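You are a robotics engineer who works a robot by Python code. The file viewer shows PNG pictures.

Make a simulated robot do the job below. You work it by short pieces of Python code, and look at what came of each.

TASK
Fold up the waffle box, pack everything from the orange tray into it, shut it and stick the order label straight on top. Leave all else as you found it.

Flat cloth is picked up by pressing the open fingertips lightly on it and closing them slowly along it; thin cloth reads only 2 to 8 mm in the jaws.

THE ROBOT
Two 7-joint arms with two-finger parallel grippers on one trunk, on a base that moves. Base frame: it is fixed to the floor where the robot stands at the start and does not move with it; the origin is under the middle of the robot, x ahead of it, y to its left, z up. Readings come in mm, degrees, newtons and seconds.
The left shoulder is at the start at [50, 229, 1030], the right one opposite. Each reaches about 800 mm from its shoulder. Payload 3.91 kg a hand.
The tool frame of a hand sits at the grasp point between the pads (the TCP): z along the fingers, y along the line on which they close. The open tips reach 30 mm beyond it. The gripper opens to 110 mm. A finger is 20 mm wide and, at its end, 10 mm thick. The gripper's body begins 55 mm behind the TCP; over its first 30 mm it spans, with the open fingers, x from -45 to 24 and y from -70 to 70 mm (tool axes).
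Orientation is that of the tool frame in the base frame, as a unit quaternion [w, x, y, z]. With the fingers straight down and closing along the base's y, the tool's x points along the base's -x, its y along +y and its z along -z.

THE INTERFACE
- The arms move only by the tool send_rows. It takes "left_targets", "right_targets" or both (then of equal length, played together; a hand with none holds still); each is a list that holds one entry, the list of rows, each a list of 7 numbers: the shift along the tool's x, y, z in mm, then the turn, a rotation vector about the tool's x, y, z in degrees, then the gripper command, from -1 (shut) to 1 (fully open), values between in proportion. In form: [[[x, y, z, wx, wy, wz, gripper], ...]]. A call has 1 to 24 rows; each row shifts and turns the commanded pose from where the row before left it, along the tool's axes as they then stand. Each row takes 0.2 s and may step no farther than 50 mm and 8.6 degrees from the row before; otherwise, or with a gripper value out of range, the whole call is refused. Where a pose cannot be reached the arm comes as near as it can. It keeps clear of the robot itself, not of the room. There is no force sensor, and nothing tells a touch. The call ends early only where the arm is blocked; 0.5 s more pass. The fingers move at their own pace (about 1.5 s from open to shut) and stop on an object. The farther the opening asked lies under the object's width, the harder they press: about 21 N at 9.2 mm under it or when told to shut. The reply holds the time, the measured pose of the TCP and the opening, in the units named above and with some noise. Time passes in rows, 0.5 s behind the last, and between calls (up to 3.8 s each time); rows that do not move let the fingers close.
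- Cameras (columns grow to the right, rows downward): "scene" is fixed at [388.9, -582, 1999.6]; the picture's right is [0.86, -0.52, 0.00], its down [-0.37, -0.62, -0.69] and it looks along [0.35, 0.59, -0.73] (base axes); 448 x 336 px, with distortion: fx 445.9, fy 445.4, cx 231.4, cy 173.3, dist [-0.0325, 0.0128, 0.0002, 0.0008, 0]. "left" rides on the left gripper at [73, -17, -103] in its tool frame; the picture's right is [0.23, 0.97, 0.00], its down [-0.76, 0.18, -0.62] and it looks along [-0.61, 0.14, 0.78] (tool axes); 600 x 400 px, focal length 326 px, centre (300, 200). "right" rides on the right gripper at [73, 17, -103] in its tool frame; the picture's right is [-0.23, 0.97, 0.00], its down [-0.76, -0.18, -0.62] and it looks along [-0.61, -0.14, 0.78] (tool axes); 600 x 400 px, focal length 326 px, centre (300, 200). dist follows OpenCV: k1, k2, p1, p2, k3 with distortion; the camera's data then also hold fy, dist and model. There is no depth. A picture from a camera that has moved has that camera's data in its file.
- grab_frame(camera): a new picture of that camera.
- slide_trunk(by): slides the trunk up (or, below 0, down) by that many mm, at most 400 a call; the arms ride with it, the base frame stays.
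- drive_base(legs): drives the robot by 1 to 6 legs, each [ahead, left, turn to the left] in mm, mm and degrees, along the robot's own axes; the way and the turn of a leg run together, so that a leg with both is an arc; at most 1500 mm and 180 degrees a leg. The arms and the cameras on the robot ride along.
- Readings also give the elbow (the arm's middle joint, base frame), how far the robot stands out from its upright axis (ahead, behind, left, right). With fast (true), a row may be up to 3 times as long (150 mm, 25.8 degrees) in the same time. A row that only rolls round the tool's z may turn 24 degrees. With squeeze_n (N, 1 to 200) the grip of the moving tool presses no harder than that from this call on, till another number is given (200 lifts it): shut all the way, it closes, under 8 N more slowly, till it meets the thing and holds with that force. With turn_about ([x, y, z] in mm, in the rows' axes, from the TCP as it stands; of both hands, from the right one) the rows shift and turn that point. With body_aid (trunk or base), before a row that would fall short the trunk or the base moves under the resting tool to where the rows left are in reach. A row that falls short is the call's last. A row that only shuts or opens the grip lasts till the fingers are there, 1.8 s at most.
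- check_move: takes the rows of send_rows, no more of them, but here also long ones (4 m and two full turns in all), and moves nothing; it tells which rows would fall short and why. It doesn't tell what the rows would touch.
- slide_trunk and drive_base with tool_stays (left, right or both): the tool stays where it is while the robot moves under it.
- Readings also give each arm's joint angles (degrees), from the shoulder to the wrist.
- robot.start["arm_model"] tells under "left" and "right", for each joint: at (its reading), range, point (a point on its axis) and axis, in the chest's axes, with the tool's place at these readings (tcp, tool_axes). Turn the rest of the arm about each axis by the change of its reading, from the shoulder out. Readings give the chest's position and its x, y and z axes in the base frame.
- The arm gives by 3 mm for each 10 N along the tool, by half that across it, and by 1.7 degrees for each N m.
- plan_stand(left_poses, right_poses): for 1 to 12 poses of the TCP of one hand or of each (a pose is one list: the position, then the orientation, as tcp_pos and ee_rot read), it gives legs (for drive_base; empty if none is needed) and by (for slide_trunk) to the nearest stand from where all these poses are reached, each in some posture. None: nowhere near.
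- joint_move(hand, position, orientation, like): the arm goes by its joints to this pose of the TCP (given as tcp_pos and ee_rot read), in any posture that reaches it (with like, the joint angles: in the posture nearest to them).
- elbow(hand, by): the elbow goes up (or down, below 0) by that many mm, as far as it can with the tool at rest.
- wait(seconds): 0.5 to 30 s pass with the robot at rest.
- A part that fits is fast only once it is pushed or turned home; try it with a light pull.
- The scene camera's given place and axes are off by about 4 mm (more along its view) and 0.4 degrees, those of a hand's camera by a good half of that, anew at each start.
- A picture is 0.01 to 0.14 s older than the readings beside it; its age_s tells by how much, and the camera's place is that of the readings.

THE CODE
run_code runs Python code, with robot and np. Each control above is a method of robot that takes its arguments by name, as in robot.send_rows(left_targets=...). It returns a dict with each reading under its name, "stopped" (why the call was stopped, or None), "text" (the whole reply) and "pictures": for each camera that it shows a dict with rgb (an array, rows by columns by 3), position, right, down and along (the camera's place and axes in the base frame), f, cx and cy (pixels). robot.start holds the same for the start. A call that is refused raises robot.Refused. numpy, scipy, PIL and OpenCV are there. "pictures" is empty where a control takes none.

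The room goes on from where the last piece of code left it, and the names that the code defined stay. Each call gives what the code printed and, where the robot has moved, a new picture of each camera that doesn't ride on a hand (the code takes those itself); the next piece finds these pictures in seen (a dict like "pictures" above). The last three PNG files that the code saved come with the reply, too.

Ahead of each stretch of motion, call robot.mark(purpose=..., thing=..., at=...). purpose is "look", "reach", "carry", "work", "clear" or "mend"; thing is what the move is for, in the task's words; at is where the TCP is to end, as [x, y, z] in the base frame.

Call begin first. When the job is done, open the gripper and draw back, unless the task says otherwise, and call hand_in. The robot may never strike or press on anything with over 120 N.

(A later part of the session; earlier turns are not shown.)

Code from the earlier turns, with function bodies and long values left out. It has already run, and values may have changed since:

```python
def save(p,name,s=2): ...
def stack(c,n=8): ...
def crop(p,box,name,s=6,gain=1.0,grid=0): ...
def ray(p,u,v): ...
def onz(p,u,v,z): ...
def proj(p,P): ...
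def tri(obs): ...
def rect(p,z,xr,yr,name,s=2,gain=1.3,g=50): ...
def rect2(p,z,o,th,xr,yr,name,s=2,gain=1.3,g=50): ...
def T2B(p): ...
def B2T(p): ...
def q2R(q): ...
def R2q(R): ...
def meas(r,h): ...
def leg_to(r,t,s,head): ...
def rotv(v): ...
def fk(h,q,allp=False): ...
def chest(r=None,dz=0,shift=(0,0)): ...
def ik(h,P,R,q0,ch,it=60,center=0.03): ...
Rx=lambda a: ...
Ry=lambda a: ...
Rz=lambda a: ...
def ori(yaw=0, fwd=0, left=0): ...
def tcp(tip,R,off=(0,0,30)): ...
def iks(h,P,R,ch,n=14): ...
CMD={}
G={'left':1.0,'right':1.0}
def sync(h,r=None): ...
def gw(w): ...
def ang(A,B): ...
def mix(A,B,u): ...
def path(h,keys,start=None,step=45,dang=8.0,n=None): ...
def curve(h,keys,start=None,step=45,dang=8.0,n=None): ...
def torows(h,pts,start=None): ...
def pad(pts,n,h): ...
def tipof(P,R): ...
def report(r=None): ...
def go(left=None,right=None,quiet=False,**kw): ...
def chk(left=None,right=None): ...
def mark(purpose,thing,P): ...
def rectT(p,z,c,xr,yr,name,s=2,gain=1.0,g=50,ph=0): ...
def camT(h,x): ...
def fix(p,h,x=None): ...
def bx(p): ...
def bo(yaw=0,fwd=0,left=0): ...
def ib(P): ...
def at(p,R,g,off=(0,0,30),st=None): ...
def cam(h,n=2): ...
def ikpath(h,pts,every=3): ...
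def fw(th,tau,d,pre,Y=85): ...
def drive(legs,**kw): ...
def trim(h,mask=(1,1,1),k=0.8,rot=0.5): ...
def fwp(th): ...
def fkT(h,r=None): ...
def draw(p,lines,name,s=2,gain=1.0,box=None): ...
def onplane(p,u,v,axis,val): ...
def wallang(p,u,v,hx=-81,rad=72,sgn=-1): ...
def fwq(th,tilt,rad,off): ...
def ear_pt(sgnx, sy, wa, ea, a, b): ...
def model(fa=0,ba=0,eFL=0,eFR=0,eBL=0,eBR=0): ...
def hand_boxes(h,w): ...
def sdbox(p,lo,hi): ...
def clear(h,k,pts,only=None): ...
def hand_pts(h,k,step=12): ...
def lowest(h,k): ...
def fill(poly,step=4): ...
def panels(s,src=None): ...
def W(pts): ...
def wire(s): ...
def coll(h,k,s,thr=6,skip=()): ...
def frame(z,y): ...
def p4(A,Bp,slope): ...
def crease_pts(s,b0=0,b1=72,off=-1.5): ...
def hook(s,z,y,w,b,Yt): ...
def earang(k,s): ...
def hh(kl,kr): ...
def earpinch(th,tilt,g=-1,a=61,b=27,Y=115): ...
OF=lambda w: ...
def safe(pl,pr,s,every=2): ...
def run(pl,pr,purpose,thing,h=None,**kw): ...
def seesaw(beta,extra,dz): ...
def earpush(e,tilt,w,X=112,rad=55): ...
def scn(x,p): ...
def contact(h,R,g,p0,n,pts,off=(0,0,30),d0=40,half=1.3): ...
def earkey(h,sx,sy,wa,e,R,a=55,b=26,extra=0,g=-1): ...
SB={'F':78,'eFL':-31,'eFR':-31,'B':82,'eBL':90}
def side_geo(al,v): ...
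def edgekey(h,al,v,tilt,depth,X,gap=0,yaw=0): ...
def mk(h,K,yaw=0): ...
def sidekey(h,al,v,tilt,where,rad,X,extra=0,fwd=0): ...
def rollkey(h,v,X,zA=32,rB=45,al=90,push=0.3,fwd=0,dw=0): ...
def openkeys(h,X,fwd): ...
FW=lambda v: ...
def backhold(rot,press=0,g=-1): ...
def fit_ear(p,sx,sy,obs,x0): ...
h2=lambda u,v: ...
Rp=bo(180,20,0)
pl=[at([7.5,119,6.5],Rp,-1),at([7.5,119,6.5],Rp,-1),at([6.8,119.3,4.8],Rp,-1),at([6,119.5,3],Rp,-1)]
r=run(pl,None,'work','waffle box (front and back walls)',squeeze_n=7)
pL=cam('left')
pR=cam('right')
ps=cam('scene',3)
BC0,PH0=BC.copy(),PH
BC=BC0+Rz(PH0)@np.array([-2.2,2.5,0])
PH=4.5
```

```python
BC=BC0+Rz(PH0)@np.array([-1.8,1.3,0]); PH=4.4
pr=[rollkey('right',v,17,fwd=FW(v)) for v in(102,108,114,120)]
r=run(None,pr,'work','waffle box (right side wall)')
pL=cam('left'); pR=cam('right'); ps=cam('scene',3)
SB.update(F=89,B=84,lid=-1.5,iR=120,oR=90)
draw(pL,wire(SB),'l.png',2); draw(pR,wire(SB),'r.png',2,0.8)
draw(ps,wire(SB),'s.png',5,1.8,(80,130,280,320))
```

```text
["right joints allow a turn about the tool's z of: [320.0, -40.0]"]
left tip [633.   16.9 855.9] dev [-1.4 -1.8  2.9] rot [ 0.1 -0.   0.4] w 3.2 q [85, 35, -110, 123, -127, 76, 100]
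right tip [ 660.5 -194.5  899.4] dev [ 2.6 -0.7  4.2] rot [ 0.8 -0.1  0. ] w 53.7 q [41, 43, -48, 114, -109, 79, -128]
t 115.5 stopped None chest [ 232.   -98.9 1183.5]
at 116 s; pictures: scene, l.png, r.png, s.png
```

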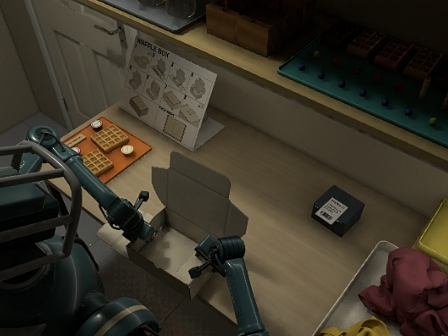

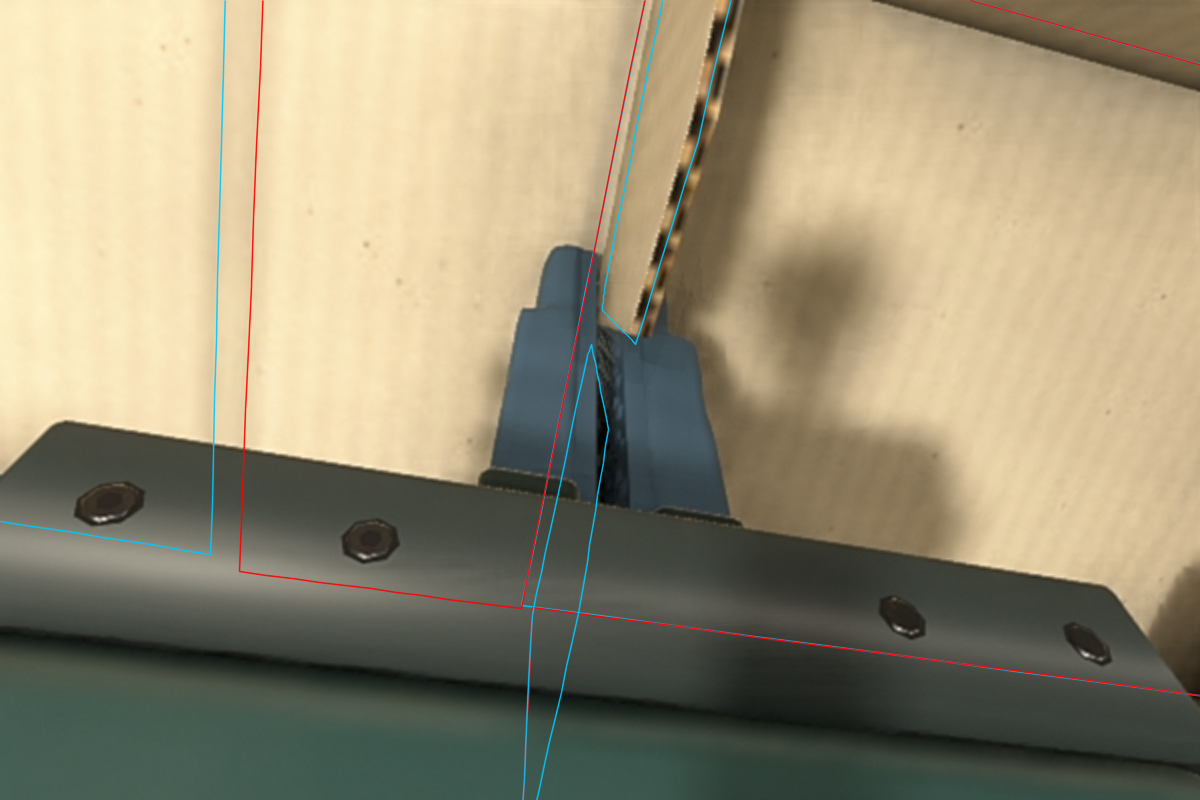

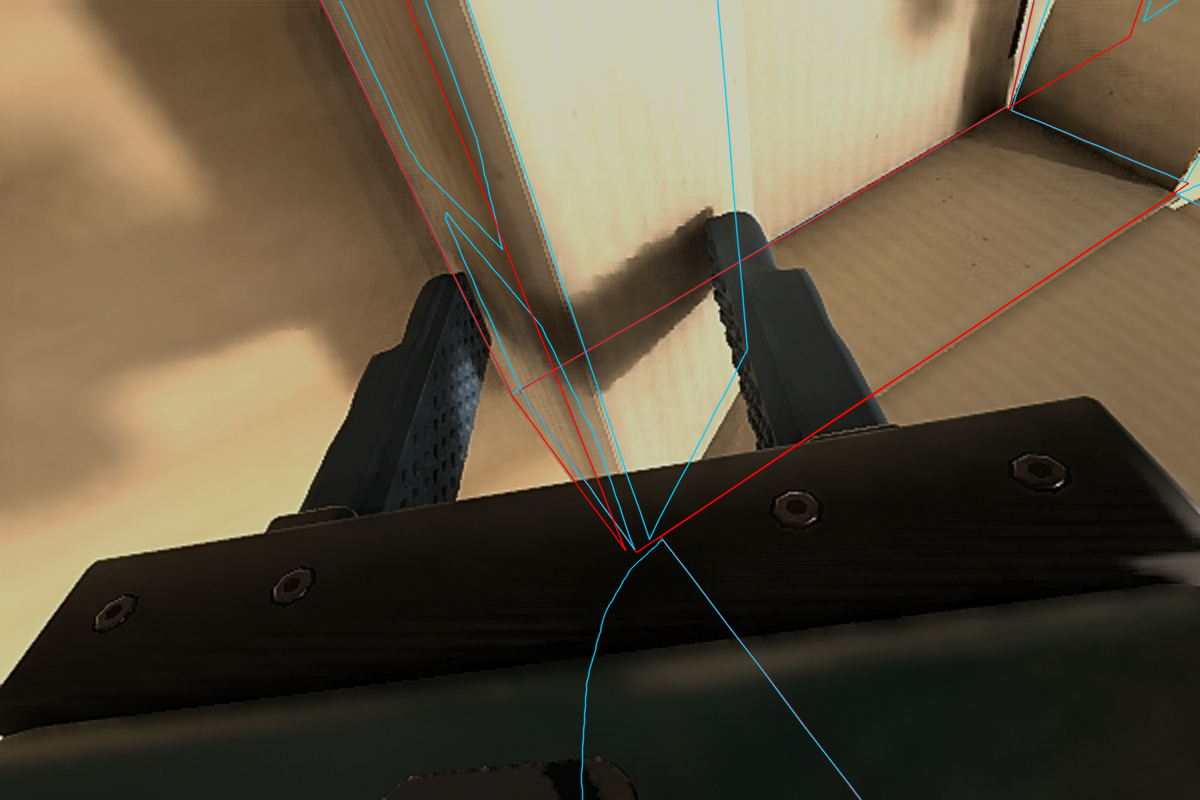

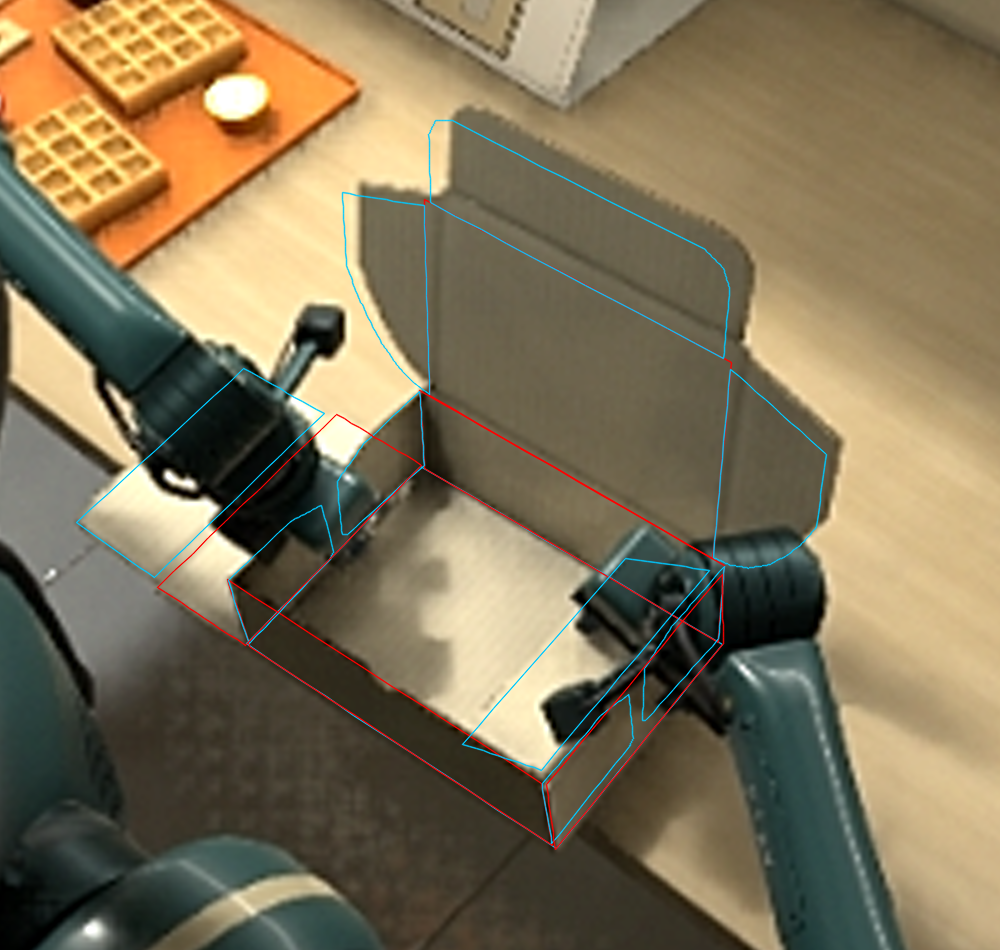

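```python
Rp=bo(180,20,0); P0,R0=CMD['left']
pl=[(P0+[0,0,4],R0,gw(12)),(P0+[0,0,6],Rp,gw(12)),at([11,117,23],Rp,gw(12)),at([11,117,23],Rp,-1),at([11,117,23],Rp,-1)]
r=run(pl,None,'mend','waffle box (both left ears)',squeeze_n=16)
pL=cam('left'); ps=cam('scene',3); pR=cam('right')
SB.update(F=82,B=81,iR=113,lid=-1.5)
draw(pL,wire(SB),'l.png',2); draw(pR,wire(SB),'r.png',2,0.8)
draw(ps,wire(SB),'s.png',5,1.8,(80,130,280,320))
print(ib(tipof(*meas(r,'left'))))
```

```text
["left joints allow a turn about the tool's z of: [290.0, -120.0]"]
left tip [634.   16.  874.8] dev [-1.7 -1.7  1.8] rot [ 0.1 -0.1  0.2] w 2.4 q [87, 36, -108, 125, -124, 78, 100]
right tip [ 659.5 -194.2  896.8] dev [1.6 0.  1.8] rot [ 0.1 -0.1 -0. ] w 53.2 q [41, 43, -48, 114, -109, 79, -127]
t 117.5 stopped None chest [ 232.4  -99.  1183.4]
[  9.24796896 115.47101218  24.81930827]
at 118 s; pictures: scene, l.png, r.png, s.png
```

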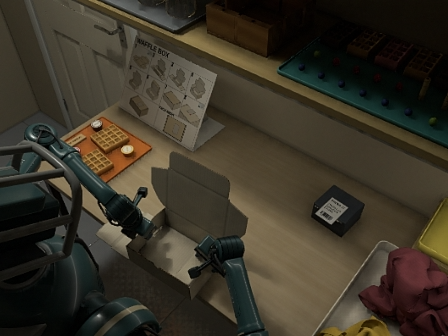

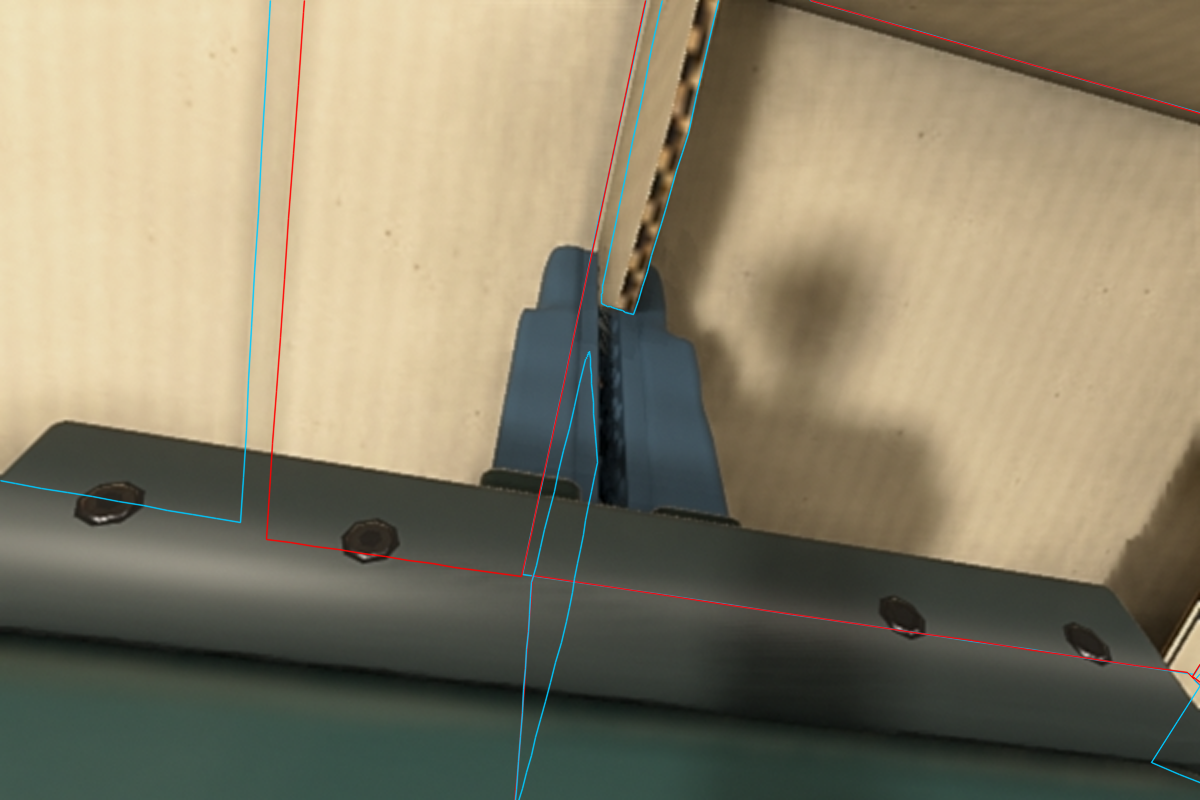

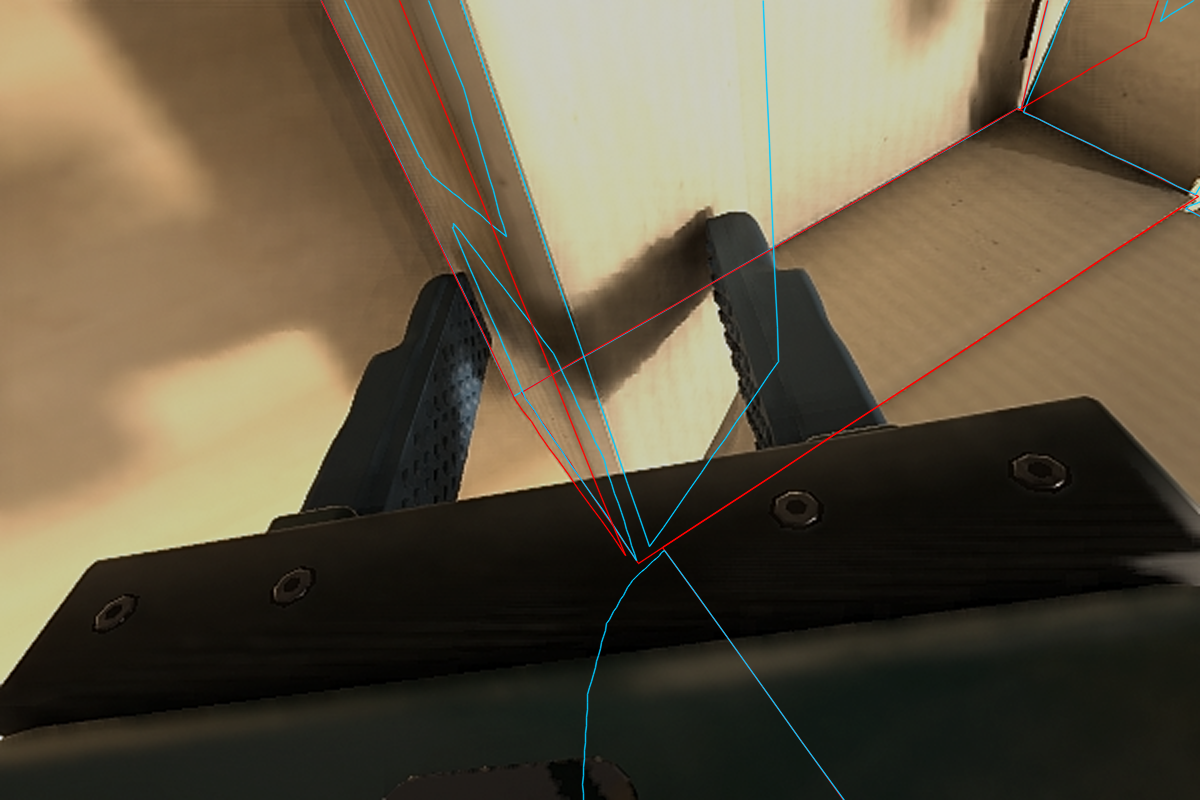

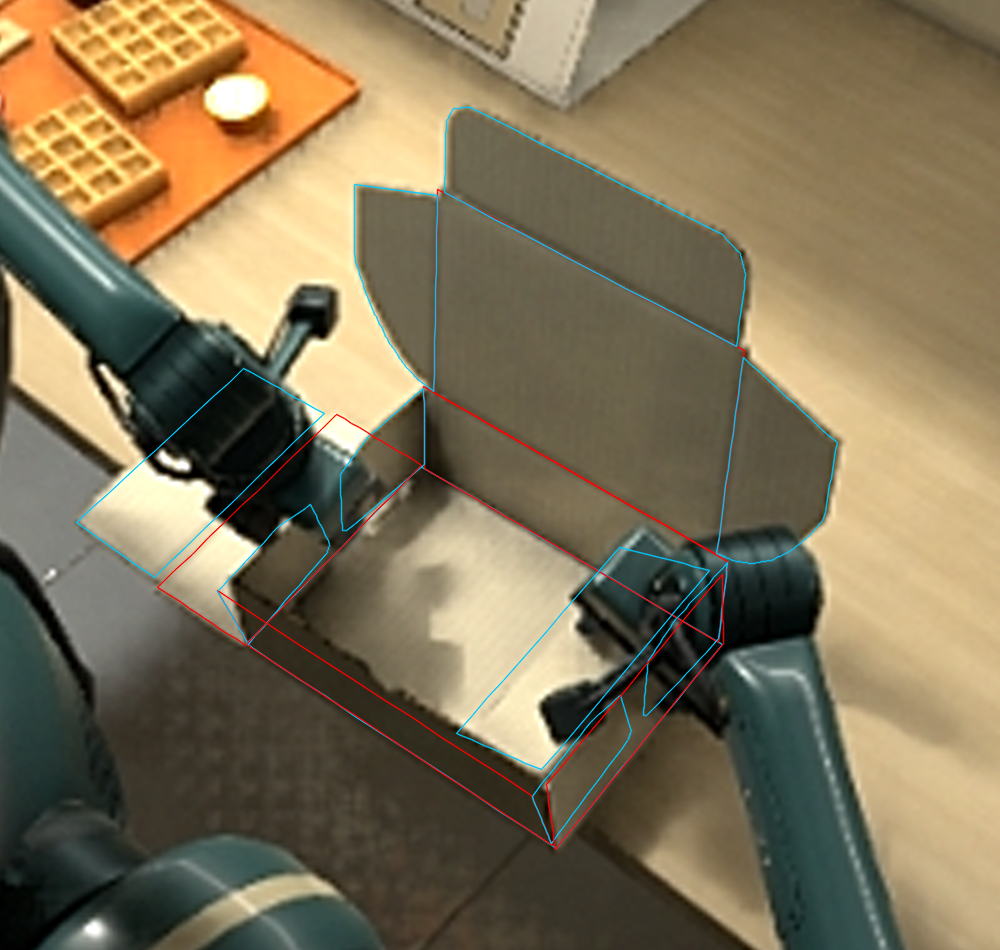

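```python
def about(k,pivot,Rb):
    # turn a key about a box-frame pivot by the box-frame rotation Rb
    Rw=Rz(PH)@Rb@Rz(-PH); o=bx(pivot); return (o+Rw@(k[0]-o),Rw@k[1],k[2])
kE=at([35,117,27],bo(180,26,0),-1)
kb=lambda B:about(kE,[81,0,2],Ry(90-B))
for B in(80.5,85,90,92):
    k=kb(B); print(B,ib(tipof(k[0],k[1])).round(1),(Rz(-PH)@k[1])[:,2].round(2),coll('left',k,dict(SB,F=89,B=B,lid=0),thr=15))
```

```text
80.5 [ 39.8 117.   34.2] [ 0.28 -0.   -0.96] {'eBL': {'f+': -2.0, 'f-': 2.0}, 'wL': {'cam': 14.2}}
85 [ 37.4 117.   30.9] [ 0.36  0.   -0.93] {'eBL': {'f+': -2.0, 'f-': 2.0}, 'wL': {'cam': 14.1}}
90 [ 35. 117.  27.] [ 0.44 -0.   -0.9 ] {'eFL': {'f+': 12.0, 'f-': 12.2, 'body': 12.8}, 'eBL': {'f+': -2.0, 'f-': 2.0}, 'wL': {'cam': 14.1}}
92 [ 34.2 117.   25.4] [ 0.47 -0.   -0.88] {'eFL': {'f+': 8.9, 'f-': 9.1, 'body': 8.3}, 'eBL': {'f+': -2.0, 'f-': 2.0}, 'wL': {'cam': 14.1}}
at 118 s; pictures: none, as the robot has not moved
```

```python
kE=at([36.5,117.5,25.5],bo(180,26,0),-1)
P0,R0=CMD['left']; k=kb(80.5)
pl=[(P0,R0,gw(12)),((P0+k[0])/2,mix(R0,k[1],.5),gw(12)),(k[0],k[1],gw(12)),k,k]+[kb(B) for B in(84,88,91.5)]
pr=[(*CMD['right'],G['right'])]*3+[rollkey('right',114,17,fwd=FW(114))]
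r=run(pl,pr,'work','waffle box (back wall)')
pL=cam('left'); ps=cam('scene',3); pR=cam('right')
SB.update(F=88,B=90,iR=114,lid=-1.5)
draw(pL,wire(SB),'l.png',2); draw(pR,wire(SB),'r.png',2,0.8)
draw(ps,wire(SB),'s.png',5,1.8,(80,130,280,320))
print(ib(tipof(*meas(r,'left'))))
```

```text
["left joints allow a turn about the tool's z of: [300.0, -110.0]", "right joints allow a turn about the tool's z of: [320.0, -40.0]"]
left tip [658.6  20.1 875.5] dev [-1.7 -0.2  1.3] rot [0.2 0.2 0.2] w 2.2 q [87, 35, -110, 124, -133, 78, 103]
right tip [ 658.2 -193.5  897.5] dev [0.6 0.  0.1] rot [-0.   0.3 -0.1] w 56.9 q [39, 44, -46, 115, -108, 76, -128]
t 120.5 stopped None chest [ 232.3  -98.9 1183. ]
[ 34.13005828 117.63736831  25.54257008]
at 121 s; pictures: scene, l.png, r.png, s.png
```

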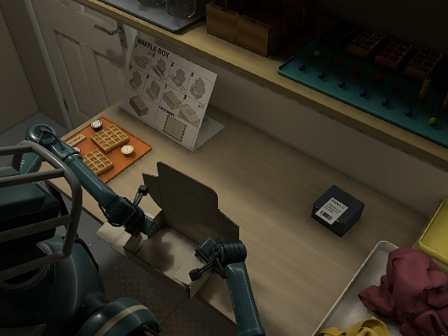

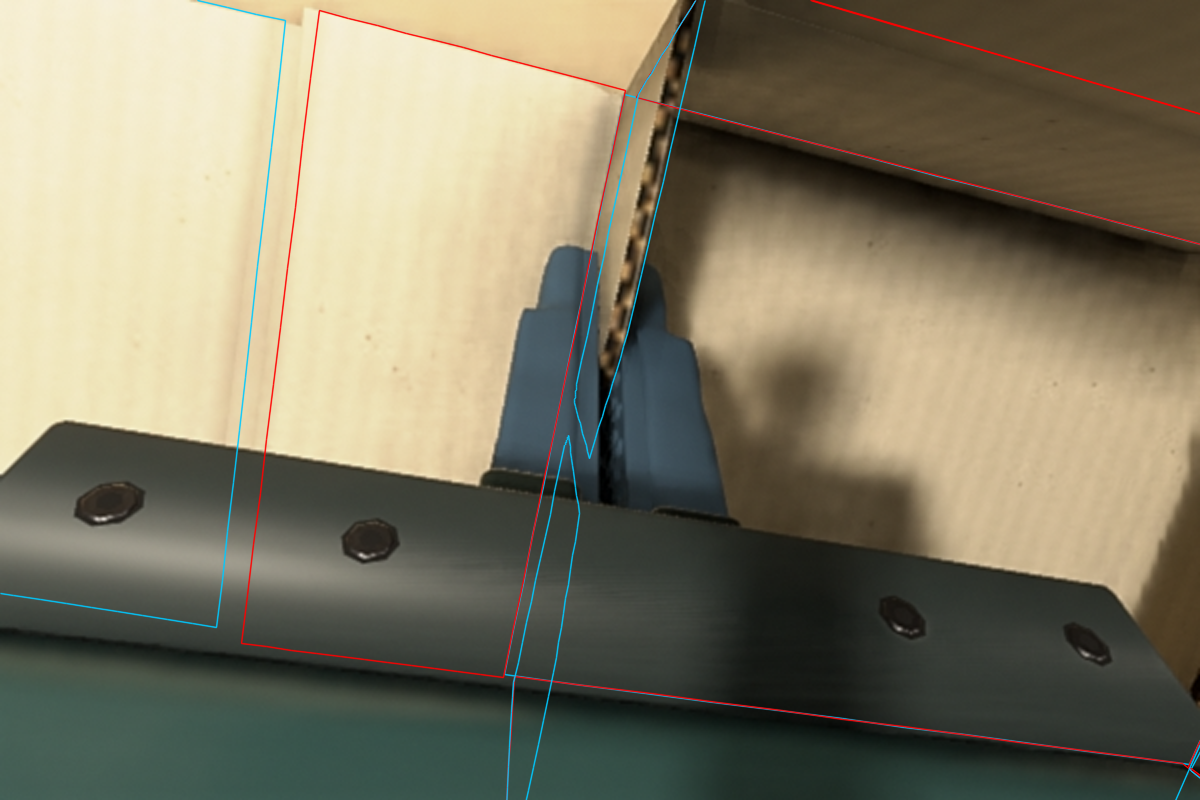

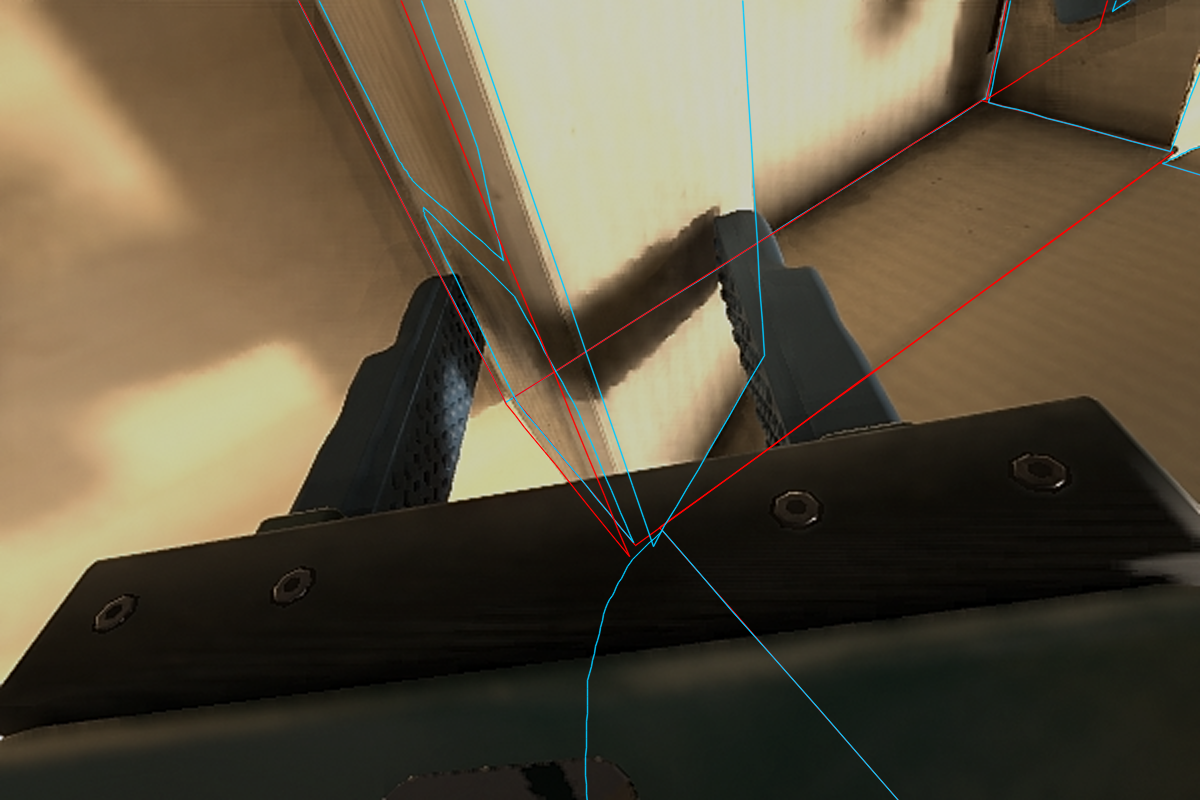

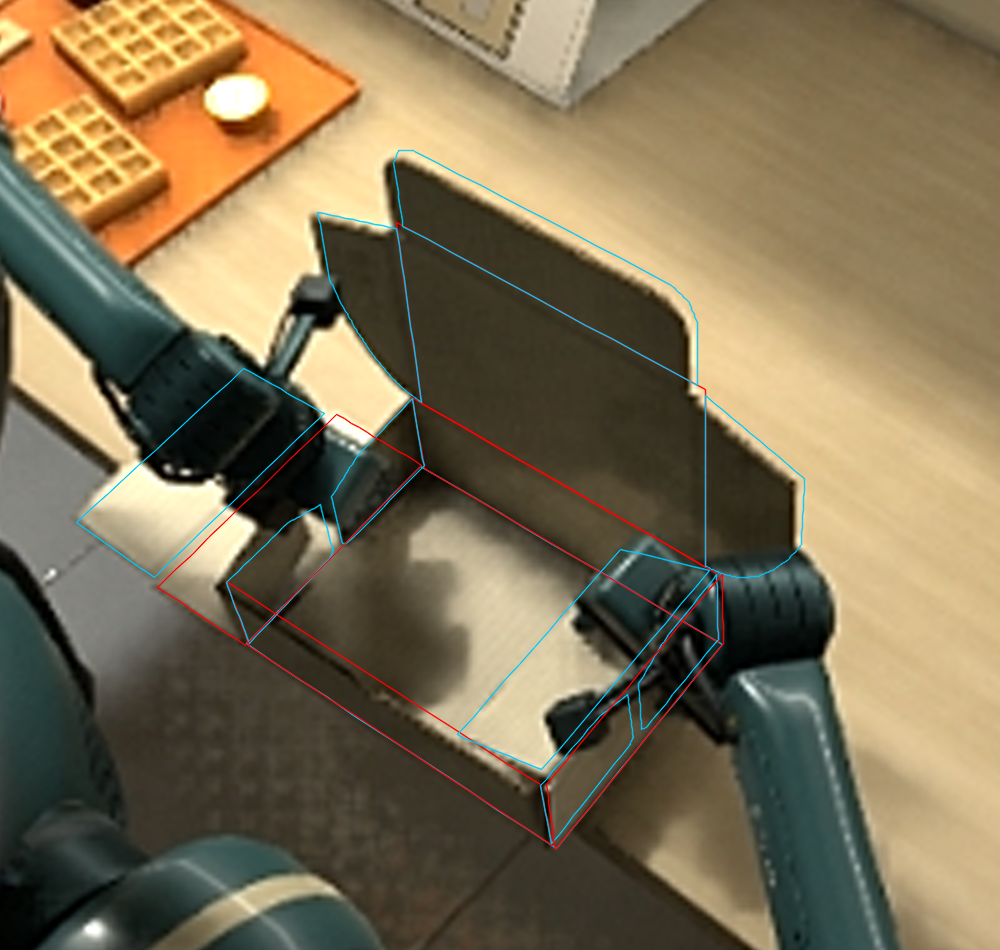

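```python
pr=[rollkey('right',v,17,fwd=FW(v)) for v in(120,127)]
r=run(None,pr,'work','waffle box (right side wall)')
pL=cam('left'); pR=cam('right'); ps=cam('scene',3)
SB.update(F=82,B=90,lid=0,iR=124,eFL=78)
draw(pR,wire(SB),'r.png',2,0.8)
draw(ps,wire(SB),'s.png',5,1.8,(80,130,280,320))
```

```text
["right joints allow a turn about the tool's z of: [320.0, -50.0]"]
left tip [658.9  20.1 875.5] dev [-1.4 -0.1  1.3] rot [0.2 0.2 0.2] w 2.2 q [87, 35, -110, 124, -133, 78, 103]
right tip [ 659.4 -194.8  893.8] dev [1.4 0.7 1.6] rot [-0.  -0.2  0. ] w 51.3 q [44, 41, -50, 114, -111, 83, -126]
t 121.6 stopped None chest [ 232.3  -98.7 1183. ]
at 122 s; pictures: scene, r.png, s.png
```

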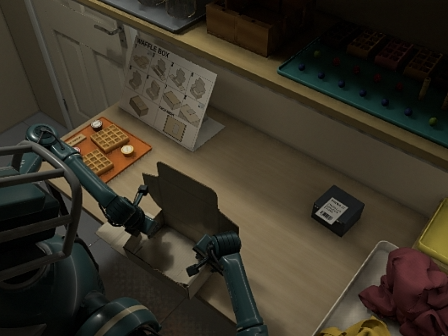

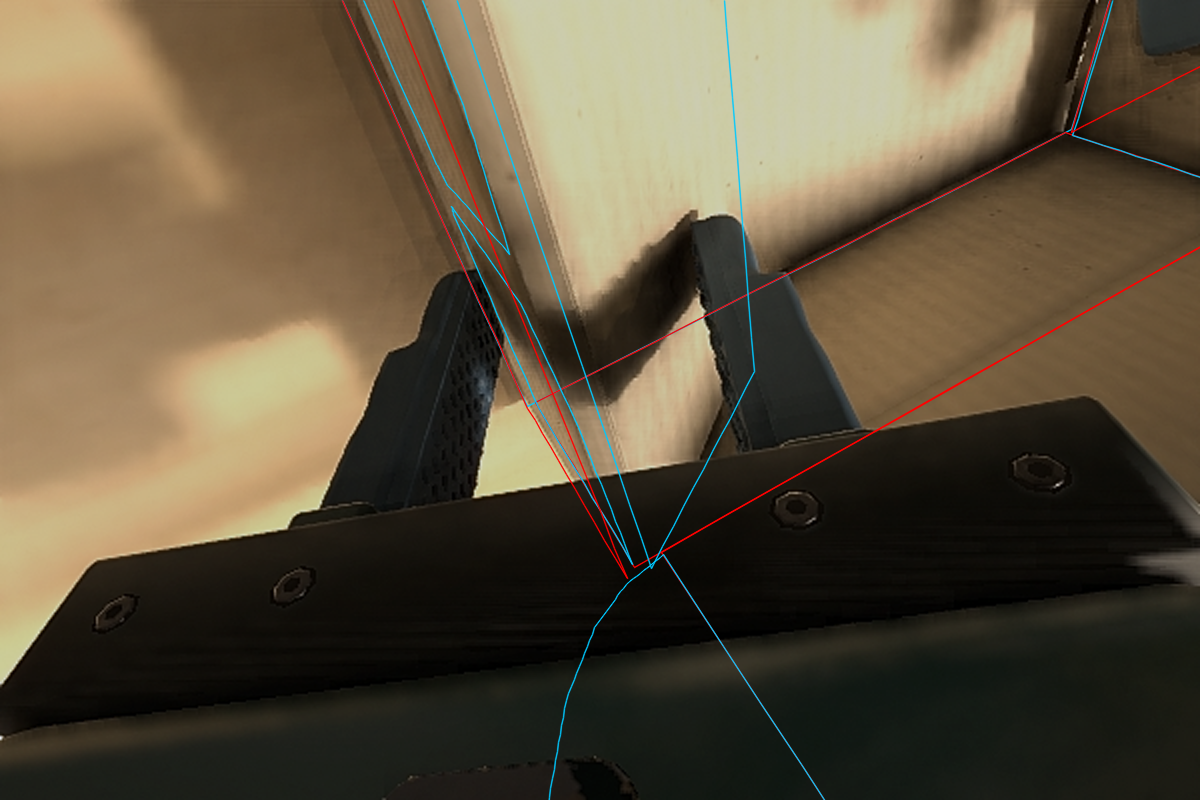

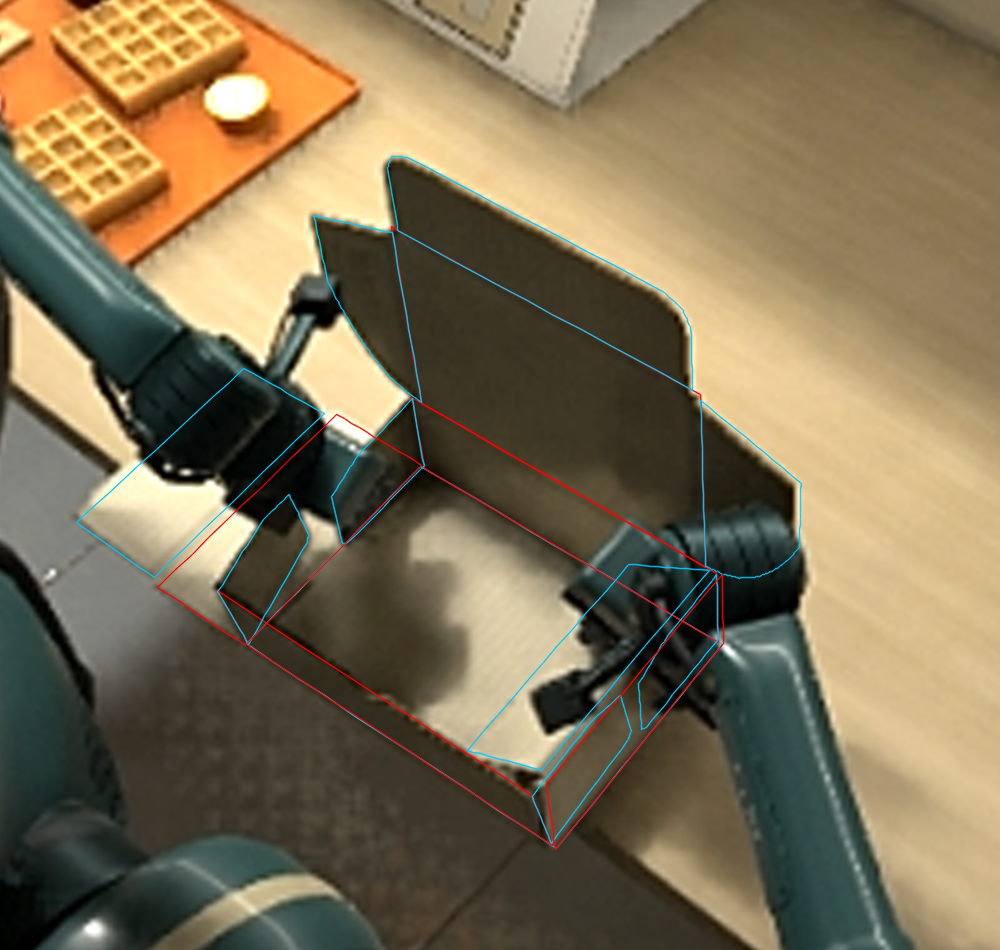

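```python
kF=at([-26,117.5,29],bo(180,13,0),-1)
kf=lambda F:about(kF,[-81,0,2],Ry(F-90))
for F in(82.5,90,92):
    k=kf(F); print(F,ib(tipof(k[0],k[1])).round(1),(Rz(-PH)@k[1])[:,2].round(2),coll('left',k,dict(SB,F=F,eFL=90),thr=15))
P0,R0=CMD['left']; k=kf(82.5); g=gw(48)
pl=[(P0,R0,g)]*2+path('left',[(P0+Rz(PH)@np.array([-8,3,3]),R0,g),(k[0]+Rz(PH)@np.array([0,3,0]),k[1],g,28)])+[k]*4
r=run(pl,None,'reach','waffle box (left front ear)')
pL=cam('left'); pR=cam('right'); ps=cam('scene',3)
SB.update(F=82,B=88,lid=0,iR=124,eFL=90,eBL=80)
draw(pL,wire(SB),'l.png',2);draw(pR,wire(SB),'r.png',2,0.8)
draw(ps,wire(SB),'s.png',5,1.8,(80,130,280,320))
```

```text
82.5 [-30.  117.5  35.9] [ 0.35 -0.   -0.94] {'eFL': {'f+': -2.5, 'f-': 2.5}}
90 [-26.  117.5  29. ] [ 0.22 -0.   -0.97] {'eFL': {'f+': -2.5, 'f-': 2.5}}
92 [-25.1 117.5  27.1] [ 0.19  0.   -0.98] {'eFL': {'f+': -2.5, 'f-': 2.5}}
["left joints allow a turn about the tool's z of: [300.0, -100.0]"]
left tip [592.2  13.  886.7] dev [-2.6 -2.2  0.8] rot [ 0.4 -0.1 -0.1] w 4.6 q [89, 35, -109, 133, -125, 82, 108]
right tip [ 659.4 -195.   893.3] dev [1.5 0.3 1.1] rot [0.1 0.  0.1] w 48.8 q [44, 41, -50, 114, -110, 83, -126]
t 124.6 stopped None chest [ 232.4  -97.8 1180.3]
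at 125 s; pictures: scene, l.png, r.png, s.png
```

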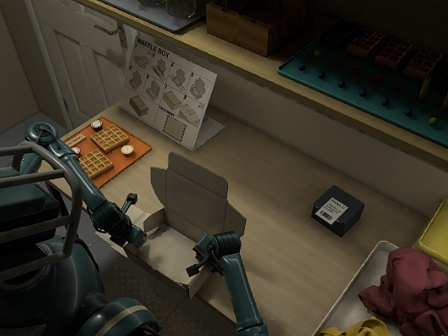

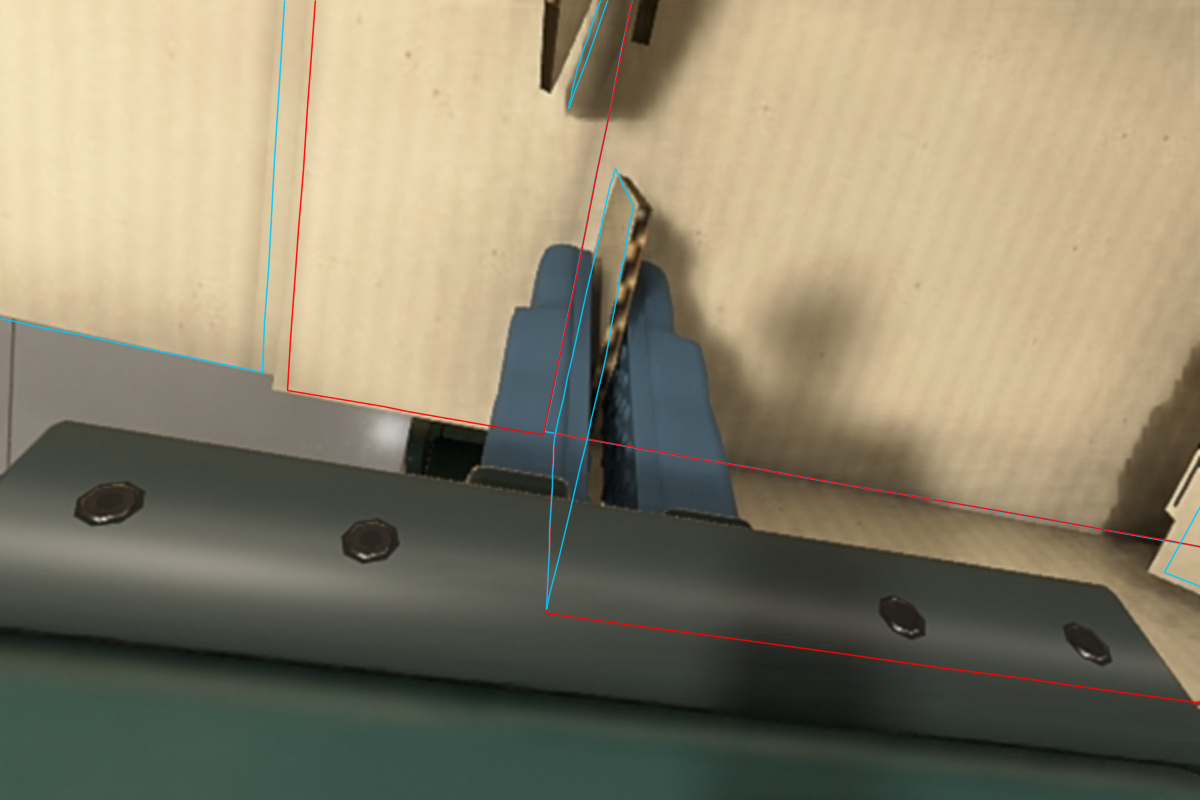

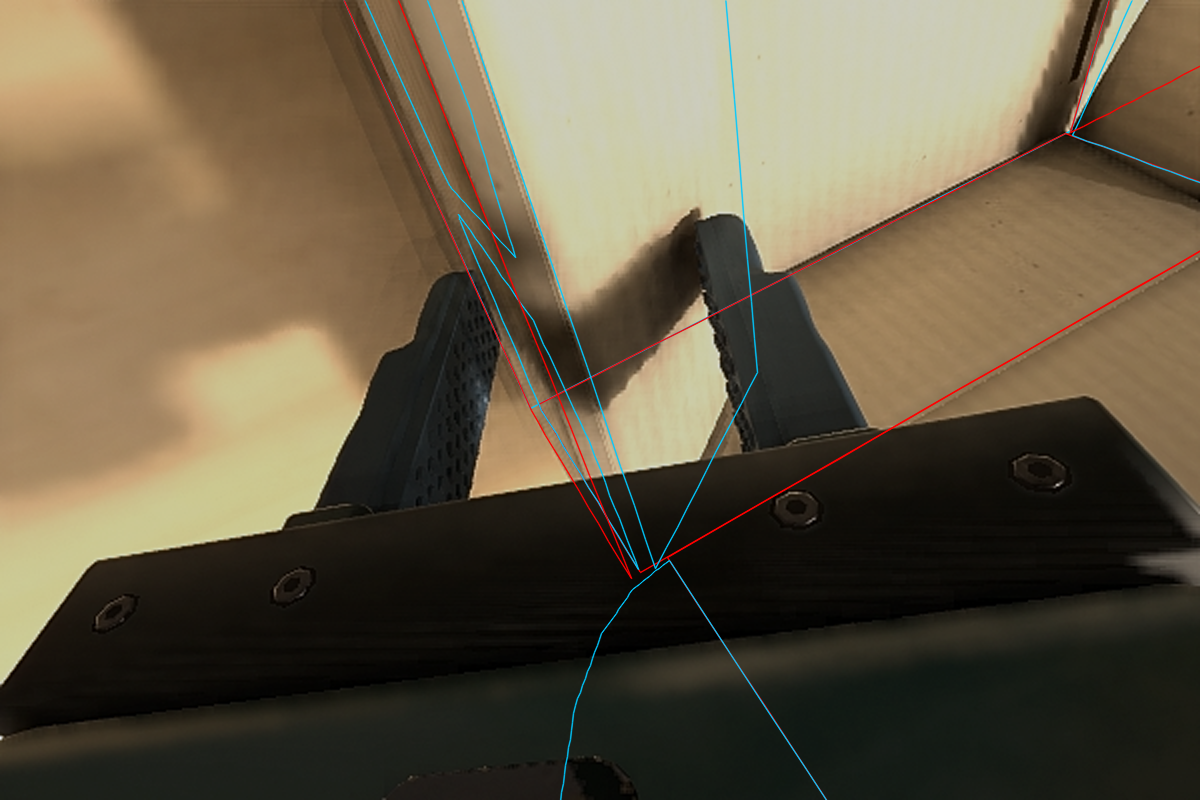

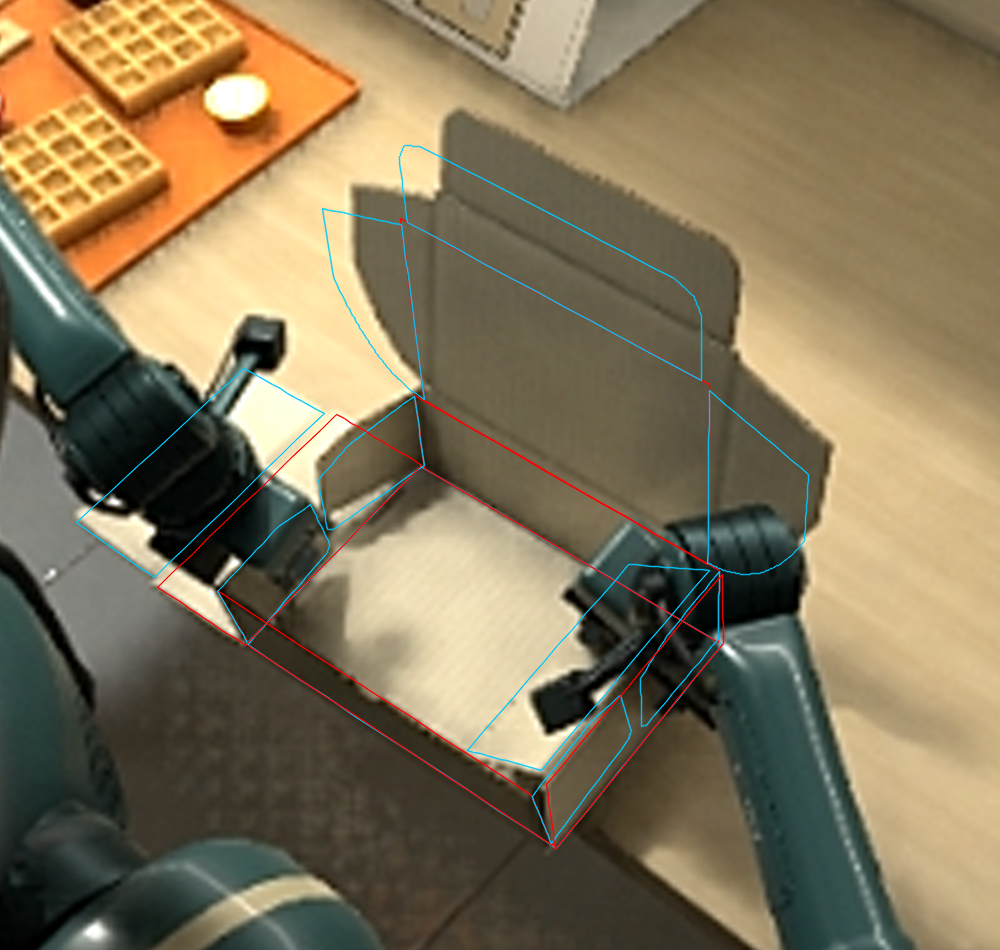

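```python
SB.update(F=81.5,B=82,lid=-1,iR=126,eFL=78,eBL=75)
Rv=bo(90,0,0)
def ktop(th,dz=0,dw=0,X=0.5,Y=126.5):
    p=ear_pt(-1,1,th,78,52,68); return at([X,Y,p[2]+dz],Rv,gw(2*(-p[0]-4)+dw))
for th in(82,86,90,91):
    k=ktop(th); print(th,ib(tipof(k[0],k[1])).round(1),round((k[2]+1)*55,1),coll('left',k,dict(SB,F=th,B=th,lid=0),thr=15))
P0,R0=CMD['left']; g=ktop(82)[2]
up=[(P0,R0,gw(30))]+curve('left',[(P0+Rz(PH)@np.array([-8,5,30]),R0,gw(40)),at([-34,124,92],bo(172,17,0),g),at([-10,126,100],bo(125,7,0),g),ktop(82,dz=14)],start=(P0,R0,gw(30)))
safe(up,None,SB,1); print(ikpath('left',up)); chk(up)
```

```text
82 [  0.5 126.5  76.4] 72.2 {'eFL': {'f+': 0.5}, 'eBL': {'f-': 0.6}}
86 [  0.5 126.5  73.4] 62.0 {'eFL': {'f+': 0.5}, 'eBL': {'f-': 0.5}}
90 [  0.5 126.5  70. ] 52.3 {'eFL': {'f+': 0.2}, 'eBL': {'f-': 0.2}, 'lid': {'body': 10.5}, 'wL': {'body': 10.5}}
91 [  0.5 126.5  69.1] 49.9 {'eFL': {'f+': 0.2}, 'eBL': {'f-': 0.0}, 'lid': {'body': 7.1}, 'wL': {'body': 7.0}}
rows 14 hand-hand 116.7 low {'left': 32.4, 'right': 1000000000.0} near {('left', 'eFL'): (3.8, 'f-', 0)}
(np.float64(10.9), array([  95.,   38., -100.,  115.,  -89.,   82.,   -9.]))
14 rows: every row is in reach
at 125 s; pictures: scene
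```

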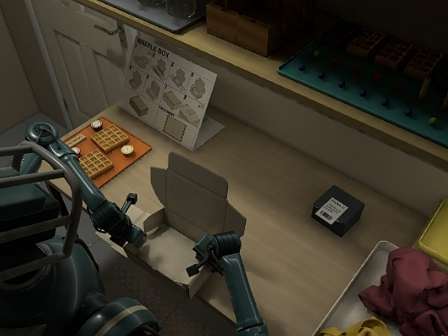

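```python
r=run(up,None,'reach','waffle box (tops of both left ears)',squeeze_n=200)
pL=cam('left'); ps=cam('scene',3)
draw(pL,wire(SB),'l.png',2); save(pL,'l0.png')
draw(ps,wire(SB),'s.png',5,1.8,(80,130,280,320))
print(ib(tipof(*meas(r,'left'))))
```

```text
["left joints allow a turn about the tool's z of: [160.0, -180.0]"]
left tip [622.4  25.4 940. ] dev [-1.9 -1.  -0.4] rot [ 0.   0.2 -0. ] w 72.2 q [97, 38, -103, 116, -88, 80, -9]
right tip [ 659.4 -194.9  893.7] dev [1.5 0.4 1.5] rot [ 0.2  0.2 -0. ] w 48.8 q [44, 41, -50, 113, -111, 83, -126]
t 128.3 stopped None chest [ 233.2  -98.  1184.6]
[ -1.59793123 125.65366529  90.00011993]
at 128 s; pictures: scene, l.png, l0.png, s.png
```

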